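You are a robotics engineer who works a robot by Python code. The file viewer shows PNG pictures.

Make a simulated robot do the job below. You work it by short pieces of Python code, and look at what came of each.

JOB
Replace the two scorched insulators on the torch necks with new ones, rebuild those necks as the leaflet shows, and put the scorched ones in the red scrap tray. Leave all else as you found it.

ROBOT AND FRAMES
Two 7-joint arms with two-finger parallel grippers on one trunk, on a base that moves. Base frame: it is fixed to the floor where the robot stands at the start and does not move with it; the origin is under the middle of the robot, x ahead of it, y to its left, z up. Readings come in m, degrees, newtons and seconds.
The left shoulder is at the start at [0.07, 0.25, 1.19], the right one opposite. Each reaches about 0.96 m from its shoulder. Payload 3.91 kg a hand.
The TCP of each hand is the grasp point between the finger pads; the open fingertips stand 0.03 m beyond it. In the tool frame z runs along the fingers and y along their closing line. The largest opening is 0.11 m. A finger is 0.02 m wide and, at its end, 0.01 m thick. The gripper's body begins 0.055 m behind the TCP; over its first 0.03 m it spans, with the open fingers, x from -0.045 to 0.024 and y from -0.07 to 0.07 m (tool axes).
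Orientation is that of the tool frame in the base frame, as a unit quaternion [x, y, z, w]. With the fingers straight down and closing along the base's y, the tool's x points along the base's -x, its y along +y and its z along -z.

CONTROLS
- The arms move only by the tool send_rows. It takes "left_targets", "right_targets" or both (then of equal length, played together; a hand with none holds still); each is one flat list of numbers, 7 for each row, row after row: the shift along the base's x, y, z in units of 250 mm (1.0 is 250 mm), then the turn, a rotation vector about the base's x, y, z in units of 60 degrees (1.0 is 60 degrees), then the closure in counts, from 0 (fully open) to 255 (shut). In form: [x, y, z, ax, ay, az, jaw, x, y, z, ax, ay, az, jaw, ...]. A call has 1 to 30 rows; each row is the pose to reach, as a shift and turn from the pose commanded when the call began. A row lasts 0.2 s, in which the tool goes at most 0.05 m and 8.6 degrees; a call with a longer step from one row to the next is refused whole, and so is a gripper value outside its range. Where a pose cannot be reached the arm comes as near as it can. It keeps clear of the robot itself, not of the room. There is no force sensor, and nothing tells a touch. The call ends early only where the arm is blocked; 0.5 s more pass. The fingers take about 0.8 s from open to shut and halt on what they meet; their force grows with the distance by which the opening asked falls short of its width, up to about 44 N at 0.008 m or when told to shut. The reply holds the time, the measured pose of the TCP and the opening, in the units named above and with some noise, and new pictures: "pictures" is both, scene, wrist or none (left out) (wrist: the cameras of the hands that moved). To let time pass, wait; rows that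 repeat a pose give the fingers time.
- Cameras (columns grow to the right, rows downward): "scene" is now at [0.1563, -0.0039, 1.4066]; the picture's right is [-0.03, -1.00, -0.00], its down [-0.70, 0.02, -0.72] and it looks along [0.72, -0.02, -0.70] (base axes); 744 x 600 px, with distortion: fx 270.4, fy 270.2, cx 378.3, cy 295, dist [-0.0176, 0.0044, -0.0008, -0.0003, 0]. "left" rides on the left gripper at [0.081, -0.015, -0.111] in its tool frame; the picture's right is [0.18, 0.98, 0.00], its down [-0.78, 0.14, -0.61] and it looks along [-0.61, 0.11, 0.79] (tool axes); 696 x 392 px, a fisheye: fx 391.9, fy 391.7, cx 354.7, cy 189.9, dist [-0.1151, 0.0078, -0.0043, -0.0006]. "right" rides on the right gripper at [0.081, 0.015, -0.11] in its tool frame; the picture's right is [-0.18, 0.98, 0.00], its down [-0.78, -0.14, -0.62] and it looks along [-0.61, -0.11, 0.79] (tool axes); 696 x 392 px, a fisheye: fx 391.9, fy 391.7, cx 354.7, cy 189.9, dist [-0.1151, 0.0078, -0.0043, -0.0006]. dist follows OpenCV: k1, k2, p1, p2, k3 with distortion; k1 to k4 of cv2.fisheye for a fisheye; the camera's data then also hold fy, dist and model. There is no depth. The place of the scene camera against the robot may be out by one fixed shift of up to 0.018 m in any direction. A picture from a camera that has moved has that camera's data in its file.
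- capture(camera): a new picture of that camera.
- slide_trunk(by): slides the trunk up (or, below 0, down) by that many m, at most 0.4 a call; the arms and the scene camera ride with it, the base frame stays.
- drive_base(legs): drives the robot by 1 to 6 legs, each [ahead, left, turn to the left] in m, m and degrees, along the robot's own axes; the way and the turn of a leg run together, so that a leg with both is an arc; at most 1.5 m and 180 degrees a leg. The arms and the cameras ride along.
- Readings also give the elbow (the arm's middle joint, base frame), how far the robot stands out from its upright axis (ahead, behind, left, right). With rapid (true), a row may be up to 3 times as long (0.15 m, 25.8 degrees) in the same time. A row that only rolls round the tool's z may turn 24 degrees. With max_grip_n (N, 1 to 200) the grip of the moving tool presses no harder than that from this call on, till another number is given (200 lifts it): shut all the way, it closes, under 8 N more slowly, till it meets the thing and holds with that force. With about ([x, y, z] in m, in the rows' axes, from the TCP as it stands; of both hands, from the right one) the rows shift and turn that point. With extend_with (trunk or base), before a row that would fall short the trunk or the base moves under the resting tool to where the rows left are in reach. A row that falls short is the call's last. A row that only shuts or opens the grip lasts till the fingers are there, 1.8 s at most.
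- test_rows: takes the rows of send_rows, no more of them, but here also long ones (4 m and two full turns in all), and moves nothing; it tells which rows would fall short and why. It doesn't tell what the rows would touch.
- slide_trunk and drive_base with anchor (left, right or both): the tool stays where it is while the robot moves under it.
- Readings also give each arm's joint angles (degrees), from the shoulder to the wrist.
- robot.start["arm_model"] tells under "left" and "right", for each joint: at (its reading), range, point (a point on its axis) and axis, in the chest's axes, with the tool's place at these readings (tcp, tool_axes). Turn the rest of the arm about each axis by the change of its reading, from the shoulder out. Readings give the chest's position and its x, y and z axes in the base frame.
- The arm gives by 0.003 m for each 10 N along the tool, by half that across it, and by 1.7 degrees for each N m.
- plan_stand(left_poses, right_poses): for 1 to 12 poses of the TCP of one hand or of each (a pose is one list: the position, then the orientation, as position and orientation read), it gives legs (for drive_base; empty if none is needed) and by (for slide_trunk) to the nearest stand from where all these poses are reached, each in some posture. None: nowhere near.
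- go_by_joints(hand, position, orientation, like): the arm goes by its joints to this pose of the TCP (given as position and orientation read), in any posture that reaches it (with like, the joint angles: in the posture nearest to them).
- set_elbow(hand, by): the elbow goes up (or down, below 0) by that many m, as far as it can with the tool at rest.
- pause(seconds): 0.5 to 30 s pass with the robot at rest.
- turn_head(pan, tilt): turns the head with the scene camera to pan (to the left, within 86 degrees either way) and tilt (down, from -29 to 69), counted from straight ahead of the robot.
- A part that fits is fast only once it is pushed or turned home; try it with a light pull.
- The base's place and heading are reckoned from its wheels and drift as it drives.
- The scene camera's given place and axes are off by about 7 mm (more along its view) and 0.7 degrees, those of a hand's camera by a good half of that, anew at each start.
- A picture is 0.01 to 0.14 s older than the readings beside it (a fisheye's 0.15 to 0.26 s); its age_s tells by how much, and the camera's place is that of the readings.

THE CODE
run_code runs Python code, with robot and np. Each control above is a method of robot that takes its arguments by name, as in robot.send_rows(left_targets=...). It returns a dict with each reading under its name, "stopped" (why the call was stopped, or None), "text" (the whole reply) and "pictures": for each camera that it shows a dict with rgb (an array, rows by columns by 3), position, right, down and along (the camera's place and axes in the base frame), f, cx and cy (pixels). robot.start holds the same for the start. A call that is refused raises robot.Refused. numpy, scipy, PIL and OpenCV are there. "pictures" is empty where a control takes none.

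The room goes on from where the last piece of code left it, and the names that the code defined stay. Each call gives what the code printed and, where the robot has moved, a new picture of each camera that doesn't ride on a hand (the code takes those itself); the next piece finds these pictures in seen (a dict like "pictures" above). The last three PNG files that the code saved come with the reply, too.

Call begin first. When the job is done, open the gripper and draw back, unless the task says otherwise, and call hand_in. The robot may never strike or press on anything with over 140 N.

Request:
begin()

```text
The code runs in /workdir/runs/start0.
time: 0.0
left_position: [0.5744, 0.0933, 1.2366]
left_orientation: [-0.001, 1.0, -0.001, 0.0]
left_opening: 0.11
left_joint angles: [109.2, 26.6, -81.0, 89.6, -72.4, 107.1, -112.9]
left_elbow: [0.4146, 0.4083, 1.3135]
right_position: [0.4555, -0.3377, 1.2487]
right_orientation: [0.0, 1.0, 0.001, -0.001]
right_opening: 0.1101
right_joint angles: [114.5, 63.3, -79.0, 112.1, -65.7, 115.2, -124.6]
right_elbow: [0.2451, -0.5971, 1.2742]
trunk travel left (down, up): [-0.625, 0.315]
robot x, y, heading: [0.0042, 0.0019, -0.2]
stands out: [0.626, 0.29, 0.486, 0.677]
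chest position: [0.0035, -0.001, 1.1904]
chest axes: [[1.0, 0.0, -0.0037], [0.0, 1.0, 0.0009], [0.0037, -0.0009, 1.0]]
head pan, tilt: [-1.5, 43.8]
at 0 s; pictures: scene
```

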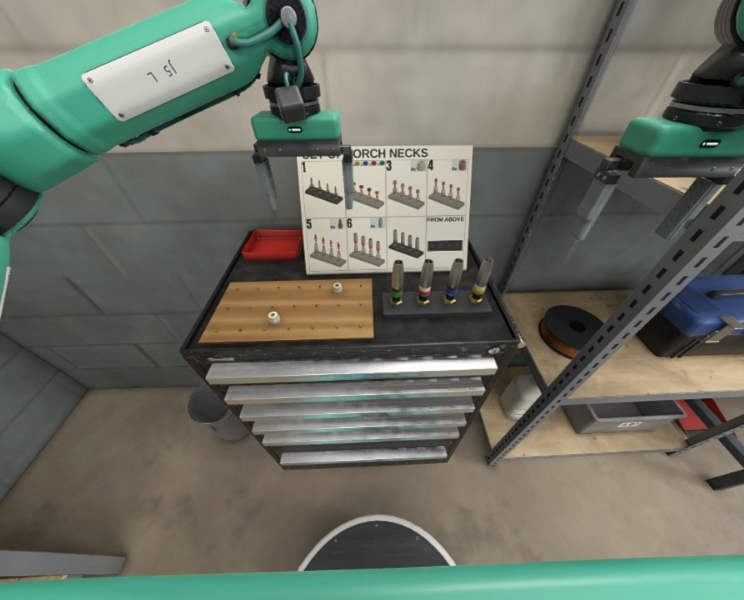

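```python
from PIL import Image
import cv2, json
print(robot.start.keys())
print(json.dumps(robot.start['arm_model']))
for c in ['scene','left','right']:
    r=robot.capture(camera=c)
    p=r['pictures'][c]
    print(c,{k:v for k,v in p.items() if k!='rgb'})
    im=Image.fromarray(p['rgb'])
    if c=='scene':
        im=im.crop((180,120,540,360)).resize((1440,960),Image.LANCZOS)
    else: im=im.resize((1392,784),Image.LANCZOS)
    im.save(c+'.png')
print(r.keys())
```

```text
dict_keys(['stopped', 'text', 'time', 'left_position', 'left_orientation', 'left_opening', 'left_joint angles', 'left_elbow', 'right_position', 'right_orientation', 'right_opening', 'right_joint angles', 'right_elbow', 'trunk travel left (down, up)', 'robot x, y, heading', 'stands out', 'chest position', 'chest axes', 'head pan, tilt', 'pictures', 'arm_model'])
{"left": {"at": [109.2, 26.59, -80.96, 89.61, -72.36, 107.13, -112.86], "range": [[-66.0, 170.0], [-23.0, 147.0], [-147.0, 147.0], [2.0, 144.0], [-164.0, 164.0], [-115.0, 115.0], [-172.0, 172.0]], "point": [[0.0656, 0.1755, 0.0004], [0.0656, 0.2511, 0.0003], [0.1668, 0.3049, 0.036], [0.4102, 0.4126, 0.125], [0.4709, 0.3176, 0.1662], [0.5641, 0.0962, 0.2411], [0.5645, 0.0961, 0.1861]], "axis": [[0.0, -1.0, 0.0009], [-0.3324, 0.0009, 0.9431], [-0.8434, -0.4479, -0.2968], [0.3946, -0.1414, -0.9079], [-0.3705, 0.8798, -0.298], [0.9209, 0.3898, 0.0058], [-0.0068, 0.0011, 1.0]], "slides": [false, false, false, false, false, false, false], "tcp": [0.5654, 0.096, 0.0511], "tool_axes": [[-1.0, -0.0013, -0.0068], [-0.0013, 1.0, -0.0011], [0.0068, -0.0011, -1.0]]}, "right": {"at": [114.46, 63.32, -78.99, 112.05, -65.7, 115.24, -124.63], "range": [[-66.0, 170.0], [-23.0, 147.0], [-147.0, 147.0], [2.0, 144.0], [-164.0, 164.0], [-115.0, 115.0], [-172.0, 172.0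]], "point": [[0.0656, -0.1733, 0.0007], [0.0656, -0.2489, 0.0008], [0.1145, -0.3561, 0.0234], [0.2431, -0.5974, 0.0869], [0.3167, -0.5225, 0.1453], [0.4454, -0.3352, 0.2532], [0.4457, -0.3352, 0.1982]], "axis": [[0.0, -1.0, 0.0009], [0.4174, -0.0009, -0.9087], [0.4081, -0.8933, 0.1883], [-0.5648, -0.085, 0.8208], [0.5115, 0.7444, 0.4291], [-0.8226, 0.5686, -0.0058], [0.0064, -0.0009, -1.0]], "slides": [false, false, false, false, false, false, false], "tcp": [0.4466, -0.3354, 0.0632], "tool_axes": [[-1.0, 0.0003, -0.0064], [0.0003, 1.0, -0.0009], [0.0064, -0.0009, -1.0]]}}
scene {'position': array([ 0.1563, -0.0039,  1.4066]), 'right': array([-2.570e-02, -9.997e-01, -8.000e-04]), 'down': array([-0.6951,  0.0185, -0.7187]), 'along': array([ 0.7185, -0.0179, -0.6953]), 'f': 270.4, 'cx': 378.3, 'cy': 295.0, 'fy': 270.2, 'dist': array([-0.0176,  0.0044, -0.0008, -0.0003,  0.    ]), 'model': 'radial', 'age_s': 0.042}
left {'position': array([0.4939, 0.0784, 1.3469]), 'right': array([-0.1793,  0.9838,  0.0019]), 'down': array([0.7765, 0.1403, 0.6142]), 'along': array([ 0.604 ,  0.1117, -0.7891]), 'f': 391.9, 'cx': 354.7, 'cy': 189.9, 'fy': 391.7, 'dist': array([-0.1151,  0.0078, -0.0043, -0.0006]), 'model': 'fisheye', 'age_s': 0.201}
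right {'position': array([ 0.3748, -0.3236,  1.3605]), 'right': array([0.1798, 0.9837, 0.001 ]), 'down': array([ 0.776 , -0.1424,  0.6143]), 'along': array([ 0.6045, -0.1097, -0.7891]), 'f': 391.9, 'cx': 354.7, 'cy': 189.9, 'fy': 391.7, 'dist': array([-0.1151,  0.0078, -0.0043, -0.0006]), 'model': 'fisheye', 'age_s': 0.219}
dict_keys(['stopped', 'text', 'taken', 'pictures'])
at 0 s; pictures: scene.png, left.png, right.png
```

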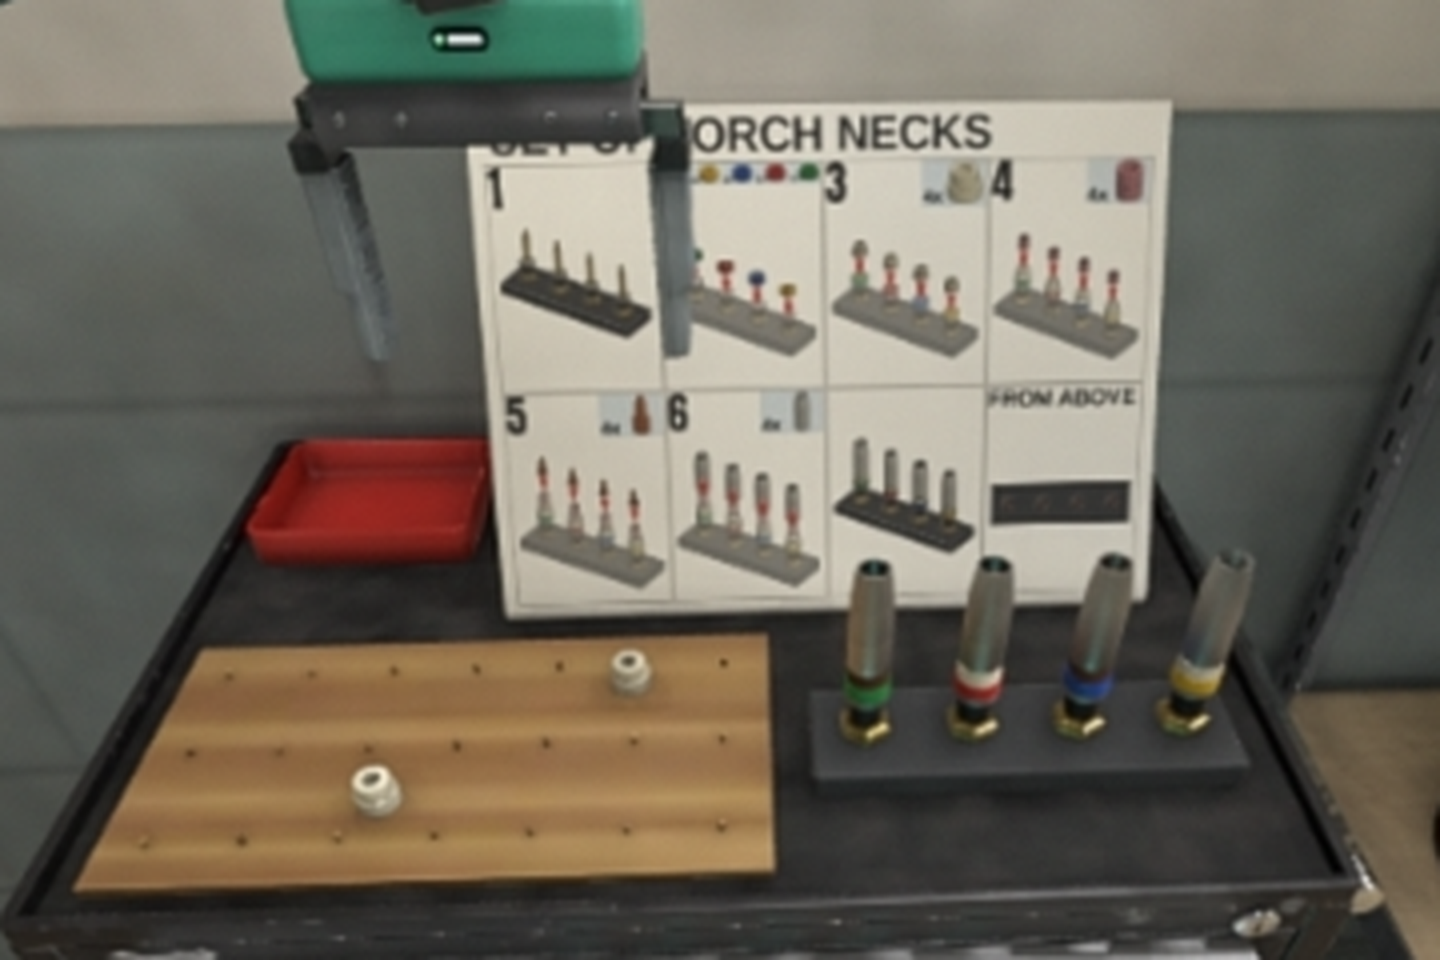

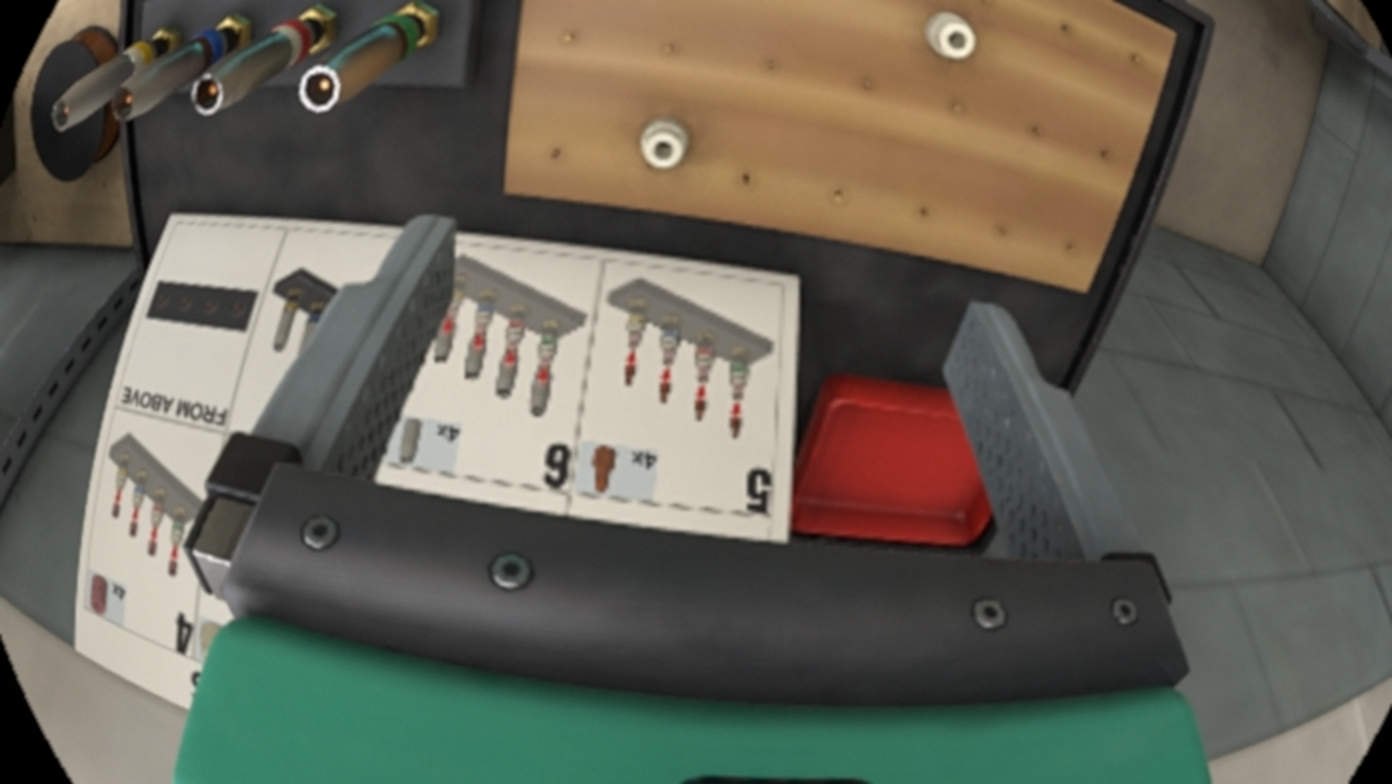

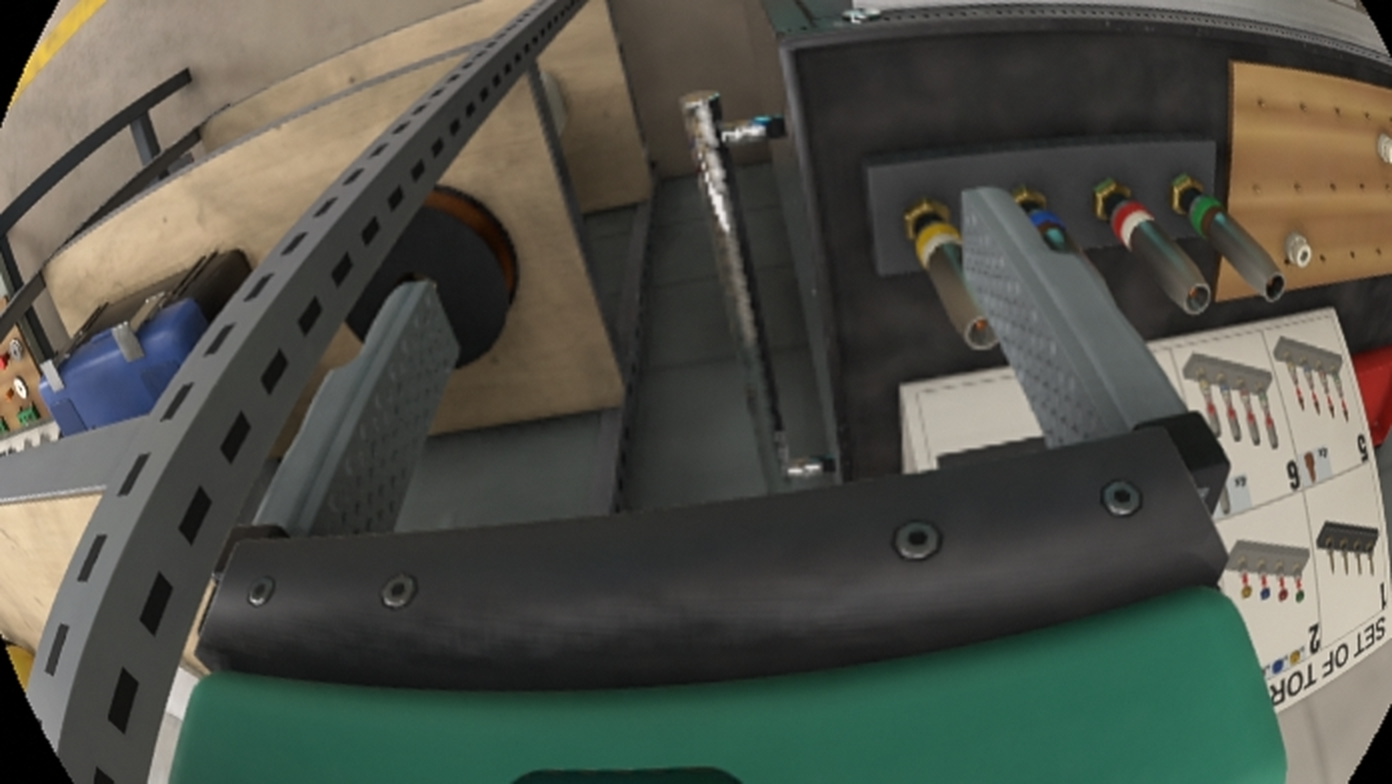

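```python
from scipy.spatial.transform import Rotation as Rot
def Kd(p):
    K=np.array([[p['f'],0,p['cx']],[0,p.get('fy',p['f']),p['cy']],[0,0,1.]])
    return K,np.array(p['dist'],float)
def Rc(p): return np.array([p['right'],p['down'],p['along']]).T
def ray(p,uv):
    K,d=Kd(p); a=np.array(uv,float).reshape(-1,1,2)
    if p['model']=='fisheye': n=cv2.fisheye.undistortPoints(a,K,d.reshape(4,1))
    else: n=cv2.undistortPoints(a,K,d)
    n=n.reshape(-1,2); v=np.c_[n,np.ones(len(n))]@Rc(p).T
    v/=np.linalg.norm(v,axis=1)[:,None]
    return v[0] if np.ndim(uv)==1 else v
def proj(p,X):
    K,d=Kd(p); Xa=np.array(X,float).reshape(-1,3); c=(Xa-p['position'])@Rc(p)
    if p['model']=='fisheye':
        r=np.hypot(c[:,0],c[:,1]); th=np.arctan2(r,c[:,2])
        td=th*(1+d[0]*th**2+d[1]*th**4+d[2]*th**6+d[3]*th**8)
        s=td/np.maximum(r,1e-12)
        uv=np.c_[K[0,0]*c[:,0]*s+K[0,2],K[1,1]*c[:,1]*s+K[1,2]]
    else:
        uv=cv2.projectPoints(c.reshape(-1,1,3),np.zeros(3),np.zeros(3),K,d)[0].reshape(-1,2)
    return uv[0] if np.ndim(X)==1 else uv
def tri(obs):
    A=np.zeros((3,3));b=np.zeros(3)
    for p,uv in obs:
        v=ray(p,uv);M=np.eye(3)-np.outer(v,v);A+=M;b+=M@p['position']
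    X=np.linalg.solve(A,b)
    return X,[np.round(proj(p,X)-uv,1).tolist() for p,uv in obs]
def onz(p,uv,z):
    v=ray(p,uv); return p['position']+v*(z-p['position'][2])/v[2]
def cap(c): return robot.capture(camera=c)['pictures'][c]
S0,L0,R0=cap('scene'),cap('left'),cap('right')
sc=lambda u,v:(180+u/4-.375,120+v/4-.375)
h=lambda u,v:(u/2-.25,v/2-.25)
print('ins1',tri([(S0,sc(629,661)),(L0,h(663,149)),(R0,h(1302,254))]))
print('ins2',tri([(S0,sc(373,779)),(L0,h(956,39))]))
print('green top',tri([(S0,sc(875,568)),(L0,h(319,89)),(R0,h(1274,288))]))
print('red top',tri([(S0,sc(995,565)),(L0,h(207,95)),(R0,h(1197,298))]))
print('yel top',tri([(S0,sc(1238,560)),(L0,h(60,116)),(R0,h(981,334))]))
print('board far right',tri([(S0,sc(768,633)),(L0,h(505,193)),(R0,h(1217,300))]))
print('board far left',tri([(S0,sc(203,649)),(L0,h(1087,292))]))
print('leaf bl',tri([(S0,sc(507,618)),(L0,h(799,275)),(R0,h(1335,309))]))
print('leaf br',tri([(S0,sc(1148,600)),(L0,h(170,214)),(R0,h(901,384))]))
print('tray',tri([(S0,sc(250,530)),(L0,h(968,392))]))
```

```text
ins1 (array([0.6311233 , 0.08156688, 0.98185103]), [[-0.0, 0.2], [1.0, -2.7], [-0.1, 2.3]])
ins2 (array([0.54291498, 0.21021405, 0.98120884]), [[-0.5, -0.0], [-0.8, -0.1]])
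green top (array([ 0.57796726, -0.05400064,  1.08872227]), [[0.3, -0.4], [1.9, -2.8], [-0.3, 1.6]])
red top (array([ 0.57904601, -0.11372273,  1.08821921]), [[0.8, -0.2], [2.3, -2.9], [0.2, 2.4]])
yel top (array([ 0.58232277, -0.23657014,  1.08696757]), [[1.5, -0.4], [1.9, -1.6], [1.1, 1.6]])
board far right (array([6.73582812e-01, 2.90727216e-04, 9.66964281e-01]), [[-0.2, -0.2], [1.1, -3.0], [-0.4, 2.0]])
board far left (array([0.67566637, 0.35705192, 0.96010682]), [[-0.7, -0.2], [-1.0, -0.5]])
leaf bl (array([0.69993014, 0.16892151, 0.9639232 ]), [[-0.5, -1.1], [0.9, -2.6], [-0.8, 0.4]])
leaf br (array([ 0.70942729, -0.25387892,  0.96073446]), [[1.1, -0.7], [2.0, -2.0], [0.4, 1.3]])
tray (array([0.73478779, 0.30344783, 1.00545007]), [[10.3, 0.6], [18.7, 1.6]])
at 0 s; pictures: none, as the robot has not moved
```

```python
last=dict(robot.start)
CMD={}
def meas(hand,r=None):
    r=r or last
    return np.array(r[hand+'_position']),Rot.from_quat(r[hand+'_orientation'])
for hd in ['left','right']:
    CMD[hd]=[*meas(hd),0]
DOWN=Rot.from_quat([0,1,0,0])
def ori(yaw=0,pitch=0,roll=0):
    # pitch>0: fingers lean toward the side away from the camera; yaw about base z
    return Rot.from_euler('z',yaw,degrees=True)*Rot.from_euler('y',-pitch,degrees=True)*Rot.from_euler('x',roll,degrees=True)*DOWN
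def jawc(w): return float(np.clip(255*(1-w/0.11),0,255))
def mkrows(hand,pos=None,R=None,jaw=None,step=0.03,astep=6,n=None):
    p0,R0,j0=CMD[hand]
    pos=p0 if pos is None else np.array(pos,float); R=R0 if R is None else R; jaw=j0 if jaw is None else jaw
    d=pos-p0; rv=(R*R0.inv()).as_rotvec(degrees=True)
    if n is None: n=int(max(1,np.ceil(np.linalg.norm(d)/step-1e-9),np.ceil(np.linalg.norm(rv)/astep-1e-9)))
    rows=[[*(d*(i/n)/0.25),*(rv*(i/n)/60),jaw] for i in range(1,n+1)]
    return rows,pos,R,jaw
def move(hand,pos=None,R=None,jaw=None,step=0.03,astep=6,hold=0,quiet=False,**kw):
    global last
    rows,pos,R,jaw=mkrows(hand,pos,R,jaw,step,astep)
    if len(rows)+hold>30:
        p0,R0,j0=CMD[hand]
        mid=Rot.from_rotvec((R*R0.inv()).as_rotvec()/2)*R0
        r=move(hand,(p0+pos)/2,mid,jaw,step,astep,0,True,**kw)
        if r['stopped']: return r
        return move(hand,pos,R,jaw,step,astep,hold,quiet,**kw)
    rows+= [rows[-1]]*hold
    r=robot.send_rows(**{hand+'_targets':[float(x) for row in rows for x in row]},**kw)
    last=r
    pm,Rm=meas(hand,r)
    if r['stopped']:
        print('STOPPED',r['stopped']); print(r['text']); CMD[hand]=[pm,Rm,jaw]
    else: CMD[hand]=[pos,R,jaw]
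    if not quiet: print(hand,'t',r['time'],'pos',pm,'err mm',np.round((pm-pos)*1000,1),'rot err',np.round((Rm*R.inv()).as_rotvec(degrees=True),2),'open',r[hand+'_opening'])
    return r
def test(hand,pos,R):
    rows,*_=mkrows(hand,pos,R,None,0.05,8.5)
    if len(rows)>30: rows,*_=mkrows(hand,pos,R,None,n=30)
    r=robot.test_rows(**{hand+'_targets':[float(x) for row in rows for x in row]})
    print(r['text'])
def save(p,name,box=None,s=2,rot=False):
    im=Image.fromarray(p['rgb'] if isinstance(p,dict) else p)
    if box: im=im.crop(box)
    im=im.resize((int(im.width*s),int(im.height*s)),Image.BICUBIC)
    if rot: im=im.rotate(180)
    im.save(name+'.png')
print('leaf tr',tri([(S0,sc(1172,101)),(R0,h(1375,760))]))
test('left',[0.50,0.02,1.25],ori(0,25))
test('left',[0.56,0.02,1.25],ori(0,25))
```

```text
leaf tr (array([ 0.56105973, -0.14608981,  1.32445529]), [[6.6, -22.1], [1.3, -34.1]])
every row is in reach
every row is in reach
at 0 s; pictures: scene
```

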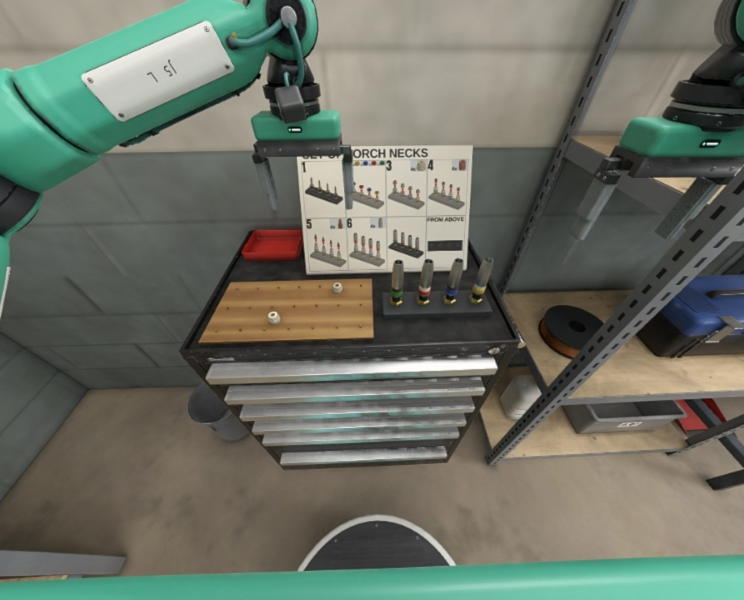

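```python
r=move('left',[0.56,-0.02,1.235],ori(0,32))
L1=cap('left'); save(L1,'a',rot=True)
print(r['left_joint angles'])
```

```text
left t 1.7 pos [ 0.5605 -0.0223  1.2355] err mm [ 0.5 -2.3  0.5] rot err [0.22 0.09 0.06] open 0.11
[116.9, 16.9, -88.1, 102.3, -94.8, 91.4, -94.9]
at 2 s; pictures: scene, a.png
```

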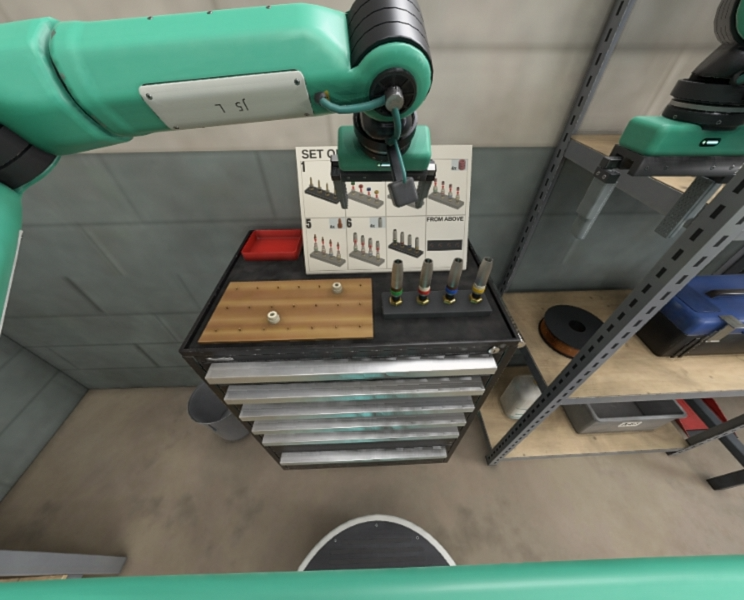

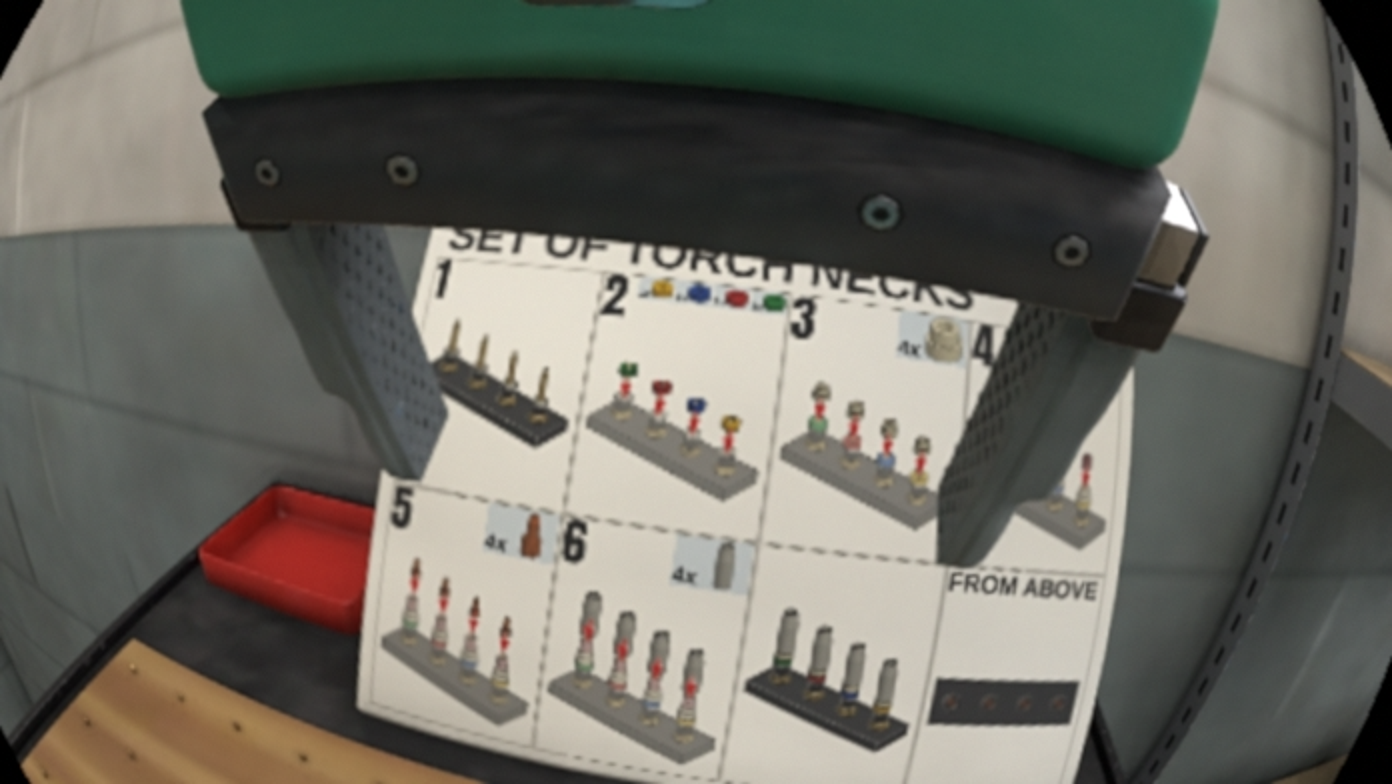

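```python
hr=lambda u,v:(695-(u/2-.25),391-(v/2-.25))
print('cell 3/2 top',tri([(S0,sc(825,160)),(L1,hr(787,293))]))
print('cell mid',tri([(S0,sc(828,388)),(L1,hr(758,544))]))
print('bl',tri([(S0,sc(507,618)),(L1,hr(358,706))]))
for i in range(5):
    r=robot.pause(seconds=0.5); print(r['left_position'],r['left_orientation'],r['robot x, y, heading'],r['chest position'],r['left_opening'])
```

```text
cell 3/2 top (array([ 0.73846306, -0.03581025,  1.22503839]), [[0.9, -0.4], [2.2, -0.6]])
cell mid (array([ 0.89855397, -0.04524012,  1.01640986]), [[-0.8, -0.8], [-1.4, -2.0]])
bl (array([0.72008102, 0.17692436, 0.94906877]), [[-1.2, -1.5], [-1.7, -3.7]])
[0.5606, -0.0227, 1.2357] [0.0, 0.962, 0.003, 0.275] [0.0042, 0.0019, -0.2] [0.0037, -0.0017, 1.1877] 0.11
[0.561, -0.022, 1.2358] [0.0, 0.962, 0.003, 0.275] [0.0042, 0.0019, -0.2] [0.0037, -0.0016, 1.1877] 0.11
[0.5627, -0.0208, 1.2354] [0.0, 0.962, 0.003, 0.275] [0.0042, 0.0019, -0.2] [0.0037, -0.0016, 1.1877] 0.11
[0.5627, -0.0208, 1.2354] [0.0, 0.962, 0.003, 0.275] [0.0042, 0.0019, -0.2] [0.0037, -0.0016, 1.1877] 0.11
[0.5627, -0.0208, 1.2354] [0.0, 0.962, 0.003, 0.275] [0.0042, 0.0019, -0.2] [0.0037, -0.0016, 1.1877] 0.11
at 4 s; pictures: scene
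```

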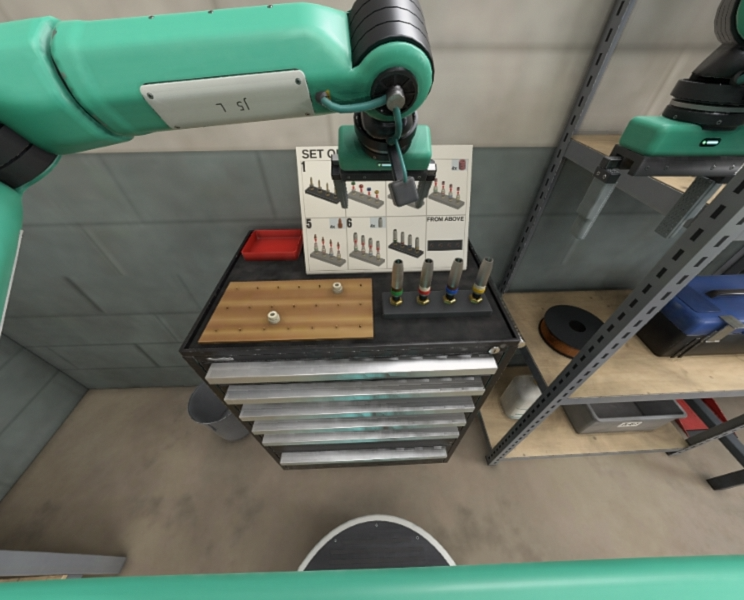

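```python
print('5/6 top',tri([(S0,sc(667,391)),(L0,h(569,515)),(L1,hr(565,513))]))
print('3/4 mid',tri([(S0,sc(985,385)),(L0,h(113,407))]))
r=move('left',[0.65,-0.07,1.225],ori(0,34))
L2=cap('left'); save(L2,'a',rot=True)
r=move('left',[0.65,0.05,1.17],ori(0,30))
L3=cap('left'); save(L3,'b',rot=True)
```

```text
5/6 top (array([0.80123024, 0.06305244, 1.07210308]), [[-0.4, -2.7], [3.1, -2.9], [-2.9, -3.4]])
3/4 mid (array([ 0.66942571, -0.12178441,  1.15964785]), [[4.6, -11.1], [13.8, -21.8]])
left t 6.2 pos [ 0.6503 -0.0693  1.2262] err mm [0.3 0.7 1.2] rot err [0.11 0.03 0.03] open 0.11
left t 7.6 pos [0.6485 0.0536 1.1682] err mm [-1.5  3.6 -1.8] rot err [ 0.17 -0.13 -0.19] open 0.11
at 8 s; pictures: scene, a.png, b.png
```

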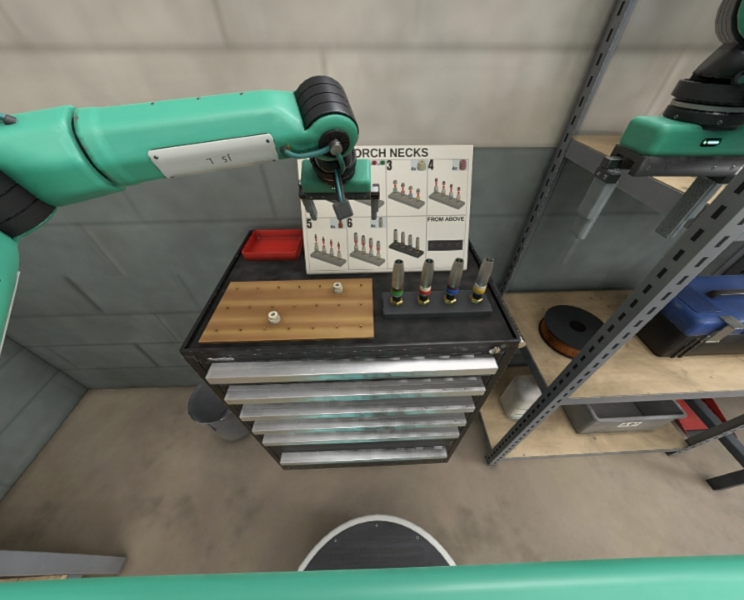

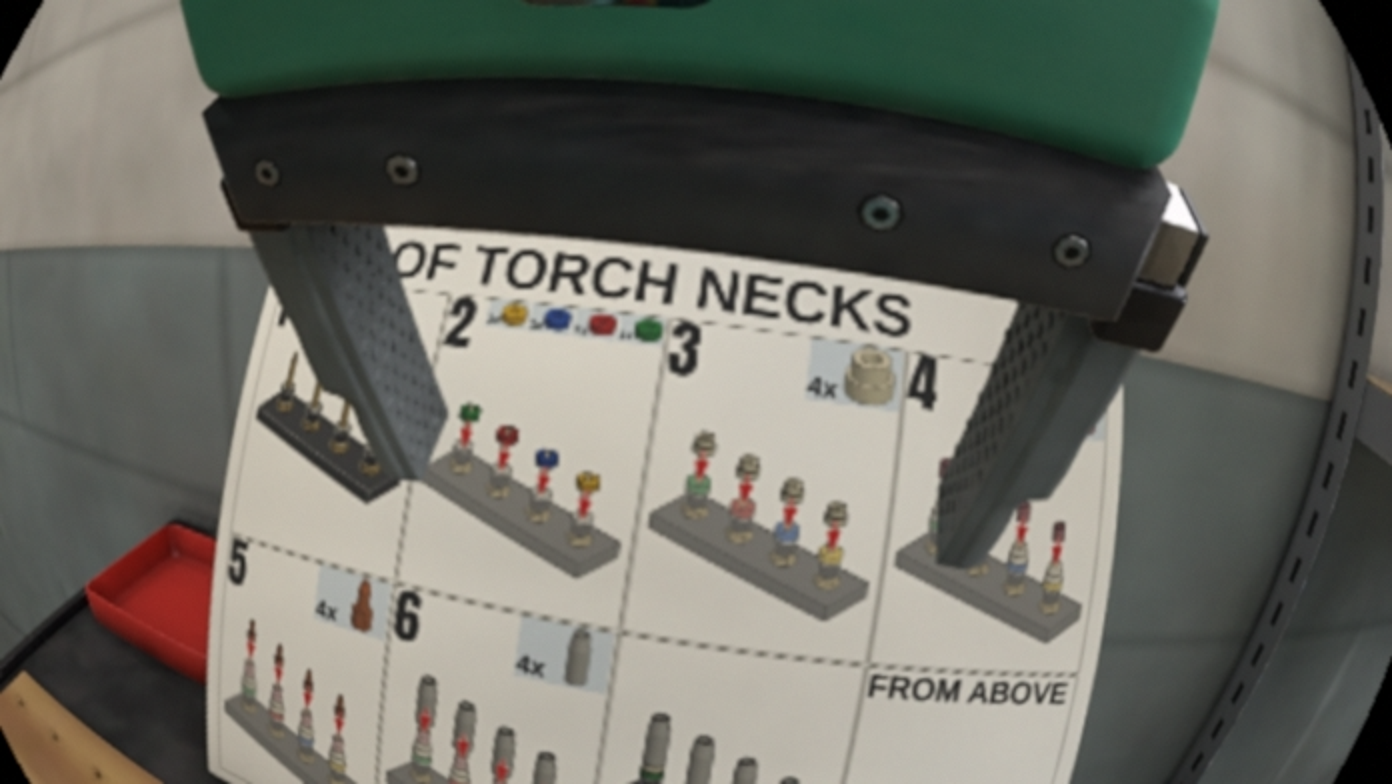

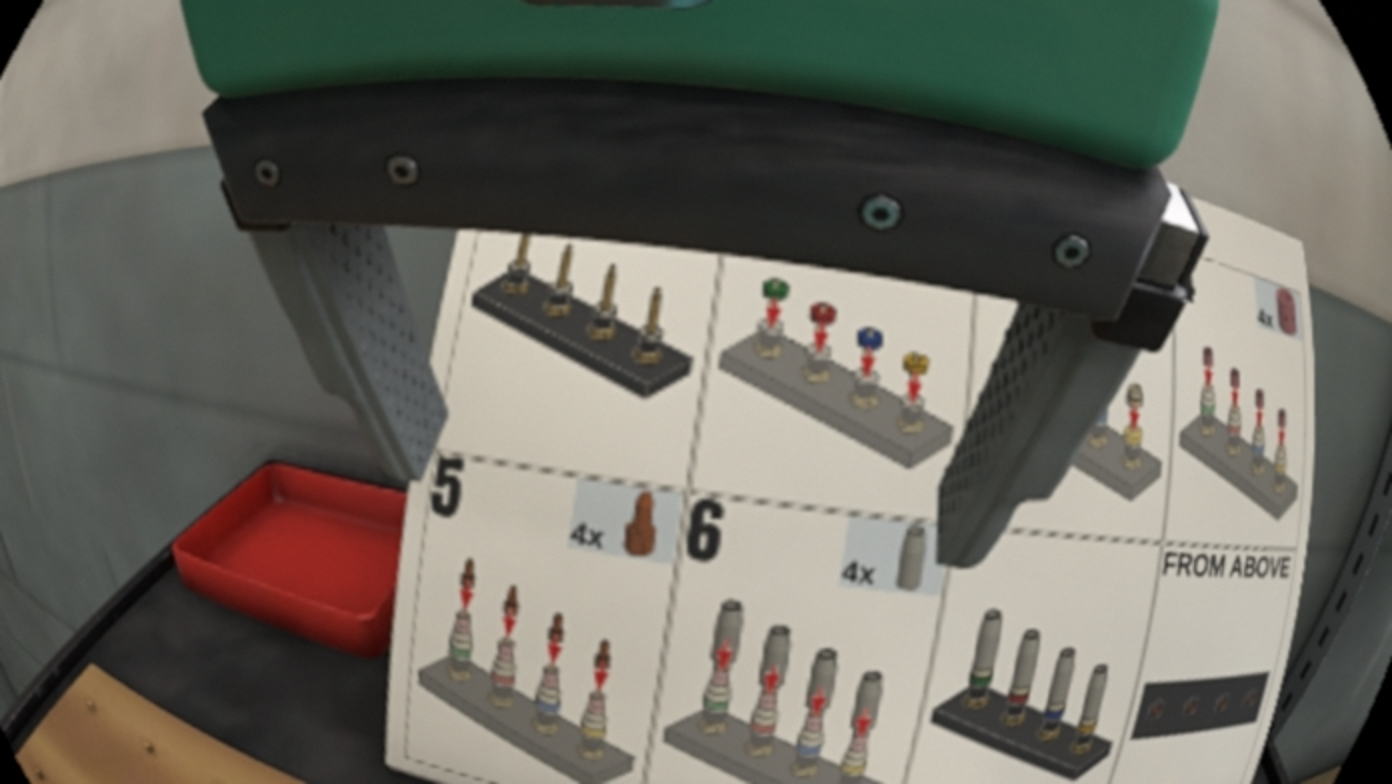

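```python
for i in range(4):
    r=robot.pause(seconds=0.5); print(r['left_position'],r['left_orientation'],r['left_joint angles'],r['chest position'])
def settle(hand,t=1.5,quiet=False):
    global last
    r=robot.pause(seconds=t); last=r
    pm,Rm=meas(hand,r)
    if not quiet: print(' settled',pm,'err',np.round((pm-CMD[hand][0])*1000,1),np.round((Rm*CMD[hand][1].inv()).as_rotvec(degrees=True),2),'open',r[hand+'_opening'])
    return r
move('left',[0.56,0.07,1.17],ori(0,10))
move('left',[0.585,0.08,1.06],ori(0,10)); settle('left')
L4=cap('left'); save(L4,'a',rot=True)
move('left',[0.47,0.08,1.12],ori(0,20)); 
test('left',[0.47,-0.11,1.08],ori(0,30))
```

```text
[0.6498, 0.0528, 1.1691] [0.002, 0.966, 0.002, 0.259] [109.4, 24.8, -93.0, 97.4, -100.9, 84.0, -106.7] [0.0049, -0.0009, 1.1883]
[0.6498, 0.0526, 1.1692] [0.002, 0.966, 0.002, 0.259] [109.4, 24.8, -93.0, 97.4, -100.9, 84.0, -106.7] [0.005, -0.001, 1.1883]
[0.6498, 0.0525, 1.1692] [0.002, 0.966, 0.002, 0.259] [109.4, 24.8, -93.0, 97.4, -100.9, 84.0, -106.7] [0.005, -0.001, 1.1883]
[0.6498, 0.0525, 1.1692] [0.002, 0.966, 0.002, 0.259] [109.4, 24.8, -93.0, 97.4, -100.9, 84.0, -106.7] [0.005, -0.001, 1.1883]
left t 10.9 pos [0.5604 0.0725 1.172 ] err mm [0.4 2.5 2. ] rot err [ 0.24 -0.21 -0.09] open 0.11
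left t 12.2 pos [0.5844 0.082  1.0589] err mm [-0.6  2.  -1.1] rot err [ 0.36  0.13 -0.2 ] open 0.11
 settled [0.5856 0.0814 1.0581] err [ 0.6  1.4 -1.9] [ 0.26  0.13 -0.32] open 0.11
left t 15.1 pos [0.469  0.0827 1.1218] err mm [-1.   2.7  1.8] rot err [ 0.15  0.08 -0.21] open 0.11
every row is in reach
at 15 s; pictures: scene, a.png
```

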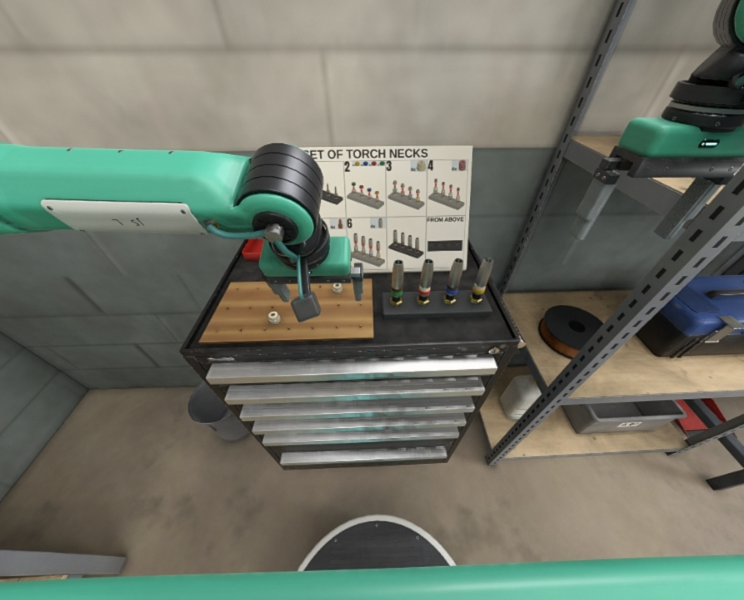

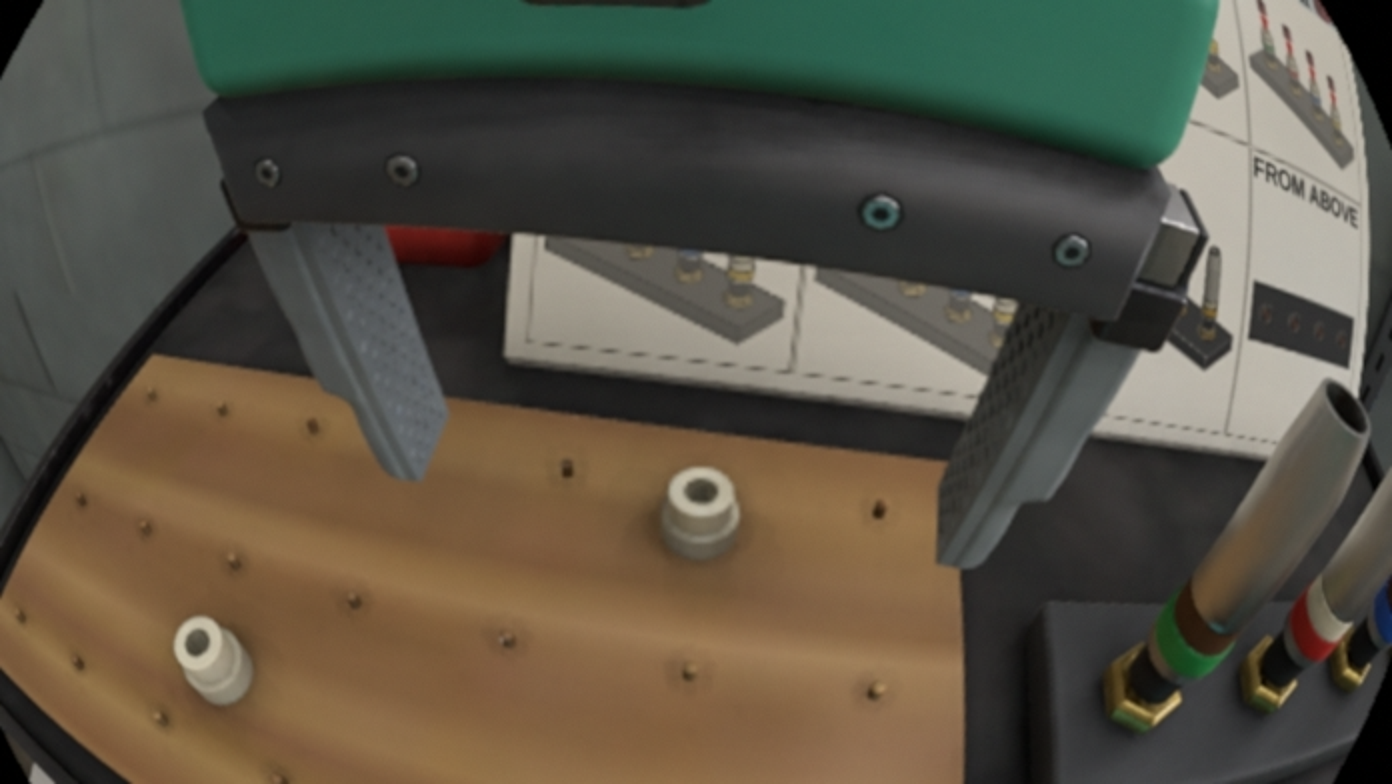

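```python
move('left',[0.47,-0.13,1.10],ori(0,30)); 
move('left',[0.50,-0.13,1.06],ori(0,32)); settle('left')
L5=cap('left'); save(L5,'a',rot=True)
print(last['left_joint angles'])
```

```text
left t 17.3 pos [ 0.4691 -0.1267  1.0989] err mm [-0.9  3.3 -1.1] rot err [ 0.33 -0.13  0.09] open 0.11
left t 18.2 pos [ 0.5006 -0.1269  1.0617] err mm [0.6 3.1 1.7] rot err [ 0.36  0.31 -0.02] open 0.11
 settled [ 0.5006 -0.1272  1.0613] err [0.6 2.8 1.3] [0.33 0.2  0.09] open 0.11
[106.3, 0.2, -98.6, 105.4, -107.4, 86.2, -73.2]
at 20 s; pictures: scene, a.png
```

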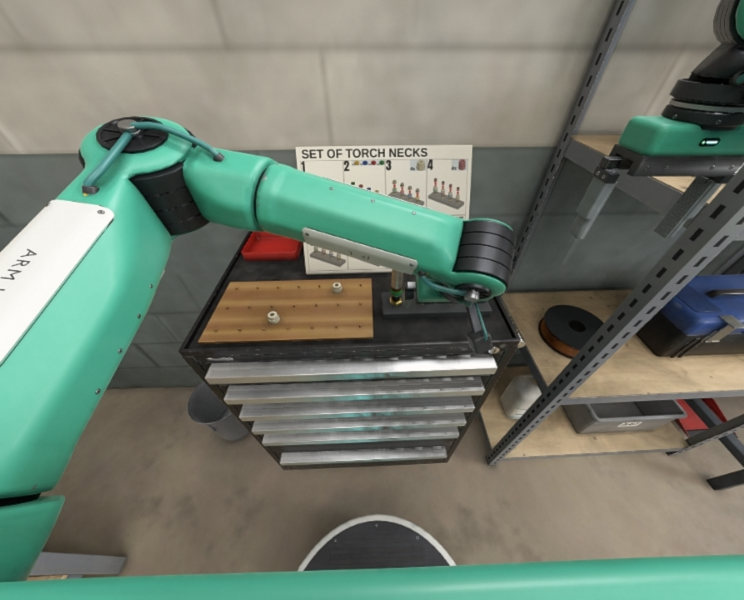

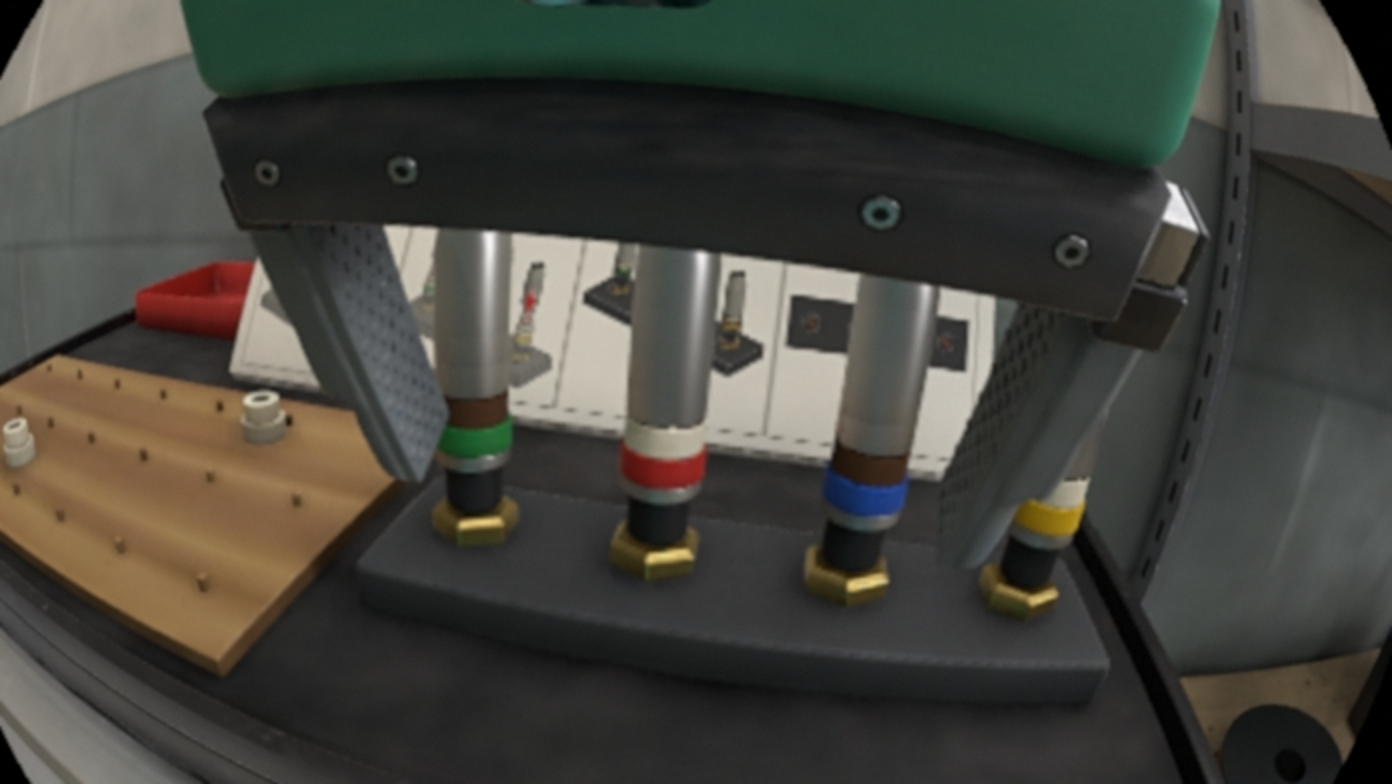

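```python
move('left',[0.46,-0.13,1.12],ori(0,30),quiet=True)
move('left',[0.50,0.0,1.19],ori(0,20),quiet=True)
VIEWS=[]
def snap(hand='left',n=1):
    ps=[cap(hand) for i in range(n)]
    p=dict(ps[-1]); p['rgb']=np.mean([q['rgb'].astype(float) for q in ps],0).round().astype(np.uint8)
    p['tcp'],p['R']=meas(hand); p['open']=last[hand+'_opening']; p['hand']=hand
    return p
poses=[([0.60,0.02,1.18],ori(0,20)),([0.62,0.08,1.17],ori(-30,20)),([0.60,0.14,1.12],ori(-45,25)),([0.62,0.10,1.10],ori(0,5)),([0.62,0.0,1.17],ori(25,15)),([0.62,-0.10,1.19],ori(35,20)),([0.62,-0.10,1.18],ori(0,0)),([0.60,-0.05,1.2],ori(0,15,20)),([0.60,0.03,1.18],ori(0,15,-20)),([0.62,0.02,1.17],ori(-20,40))]
for P,R in poses: test('left',P,R)
```

```text
every row is in reach
every row is in reach
every row is in reach
every row is in reach
every row is in reach
every row is in reach
every row is in reach
every row is in reach
every row is in reach
every row is in reach
at 22 s; pictures: scene
```

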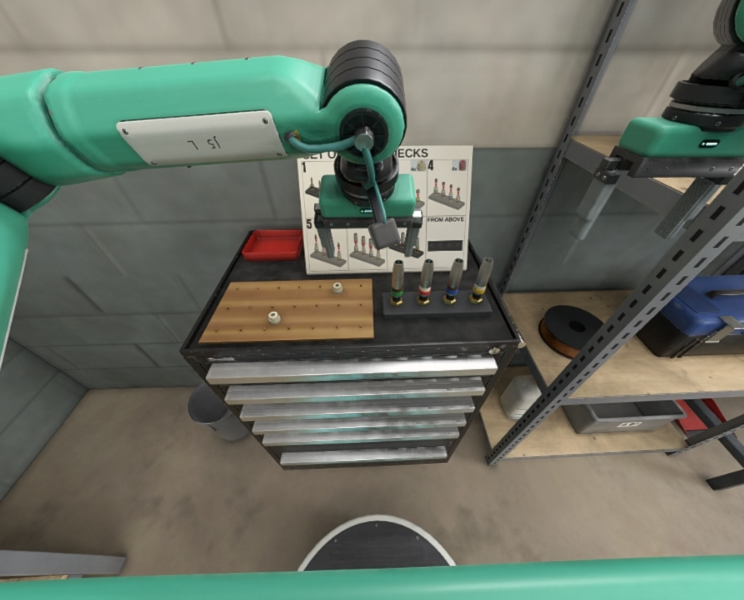

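```python
for P,R in poses:
    r=move('left',P,R,quiet=True)
    if r['stopped']: break
    settle('left',1.5); VIEWS.append(snap('left',3))
def sheet(ps,name,cols=3,s=0.75,rot=True):
    ims=[(p['rgb'] if isinstance(p,dict) else p) for p in ps]
    if rot: ims=[i[::-1,::-1] for i in ims]
    while len(ims)%cols: ims.append(np.zeros_like(ims[0]))
    a=np.vstack([np.hstack(ims[i:i+cols]) for i in range(0,len(ims),cols)])
    save(np.ascontiguousarray(a),name,s=s)
sheet(VIEWS,'a',s=0.9)
```

```text
settled [0.5972 0.0208 1.1809] err [-2.8  0.8  0.9] [ 0.21 -0.04  0.15] open 0.11
 settled [0.6194 0.0813 1.1704] err [-0.6  1.3  0.4] [-0.15  0.14  0.31] open 0.11
 settled [0.5985 0.1414 1.1215] err [-1.5  1.4  1.5] [-0.03  0.25 -0.08] open 0.11
 settled [0.6186 0.1001 1.0995] err [-1.4  0.1 -0.5] [-0.1   0.07 -0.35] open 0.11
 settled [6.1820e-01 2.0000e-04 1.1719e+00] err [-1.8  0.2  1.9] [-0.06  0.04  0.15] open 0.11
 settled [ 0.6196 -0.097   1.1914] err [-0.4  3.   1.4] [ 0.12 -0.01 -0.1 ] open 0.11
 settled [ 0.6194 -0.0985  1.181 ] err [-0.6  1.5  1. ] [ 0.34  0.11 -0.11] open 0.11
 settled [ 0.5997 -0.0479  1.2016] err [-0.3  2.1  1.6] [-0.01 -0.06  0.03] open 0.11
 settled [0.5984 0.0328 1.1819] err [-1.6  2.8  1.9] [ 0.24 -0.03  0.12] open 0.11
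 settled [0.6187 0.022  1.1719] err [-1.3  2.   1.9] [0.09 0.32 0.03] open 0.11
at 54 s; pictures: scene, a.png
```

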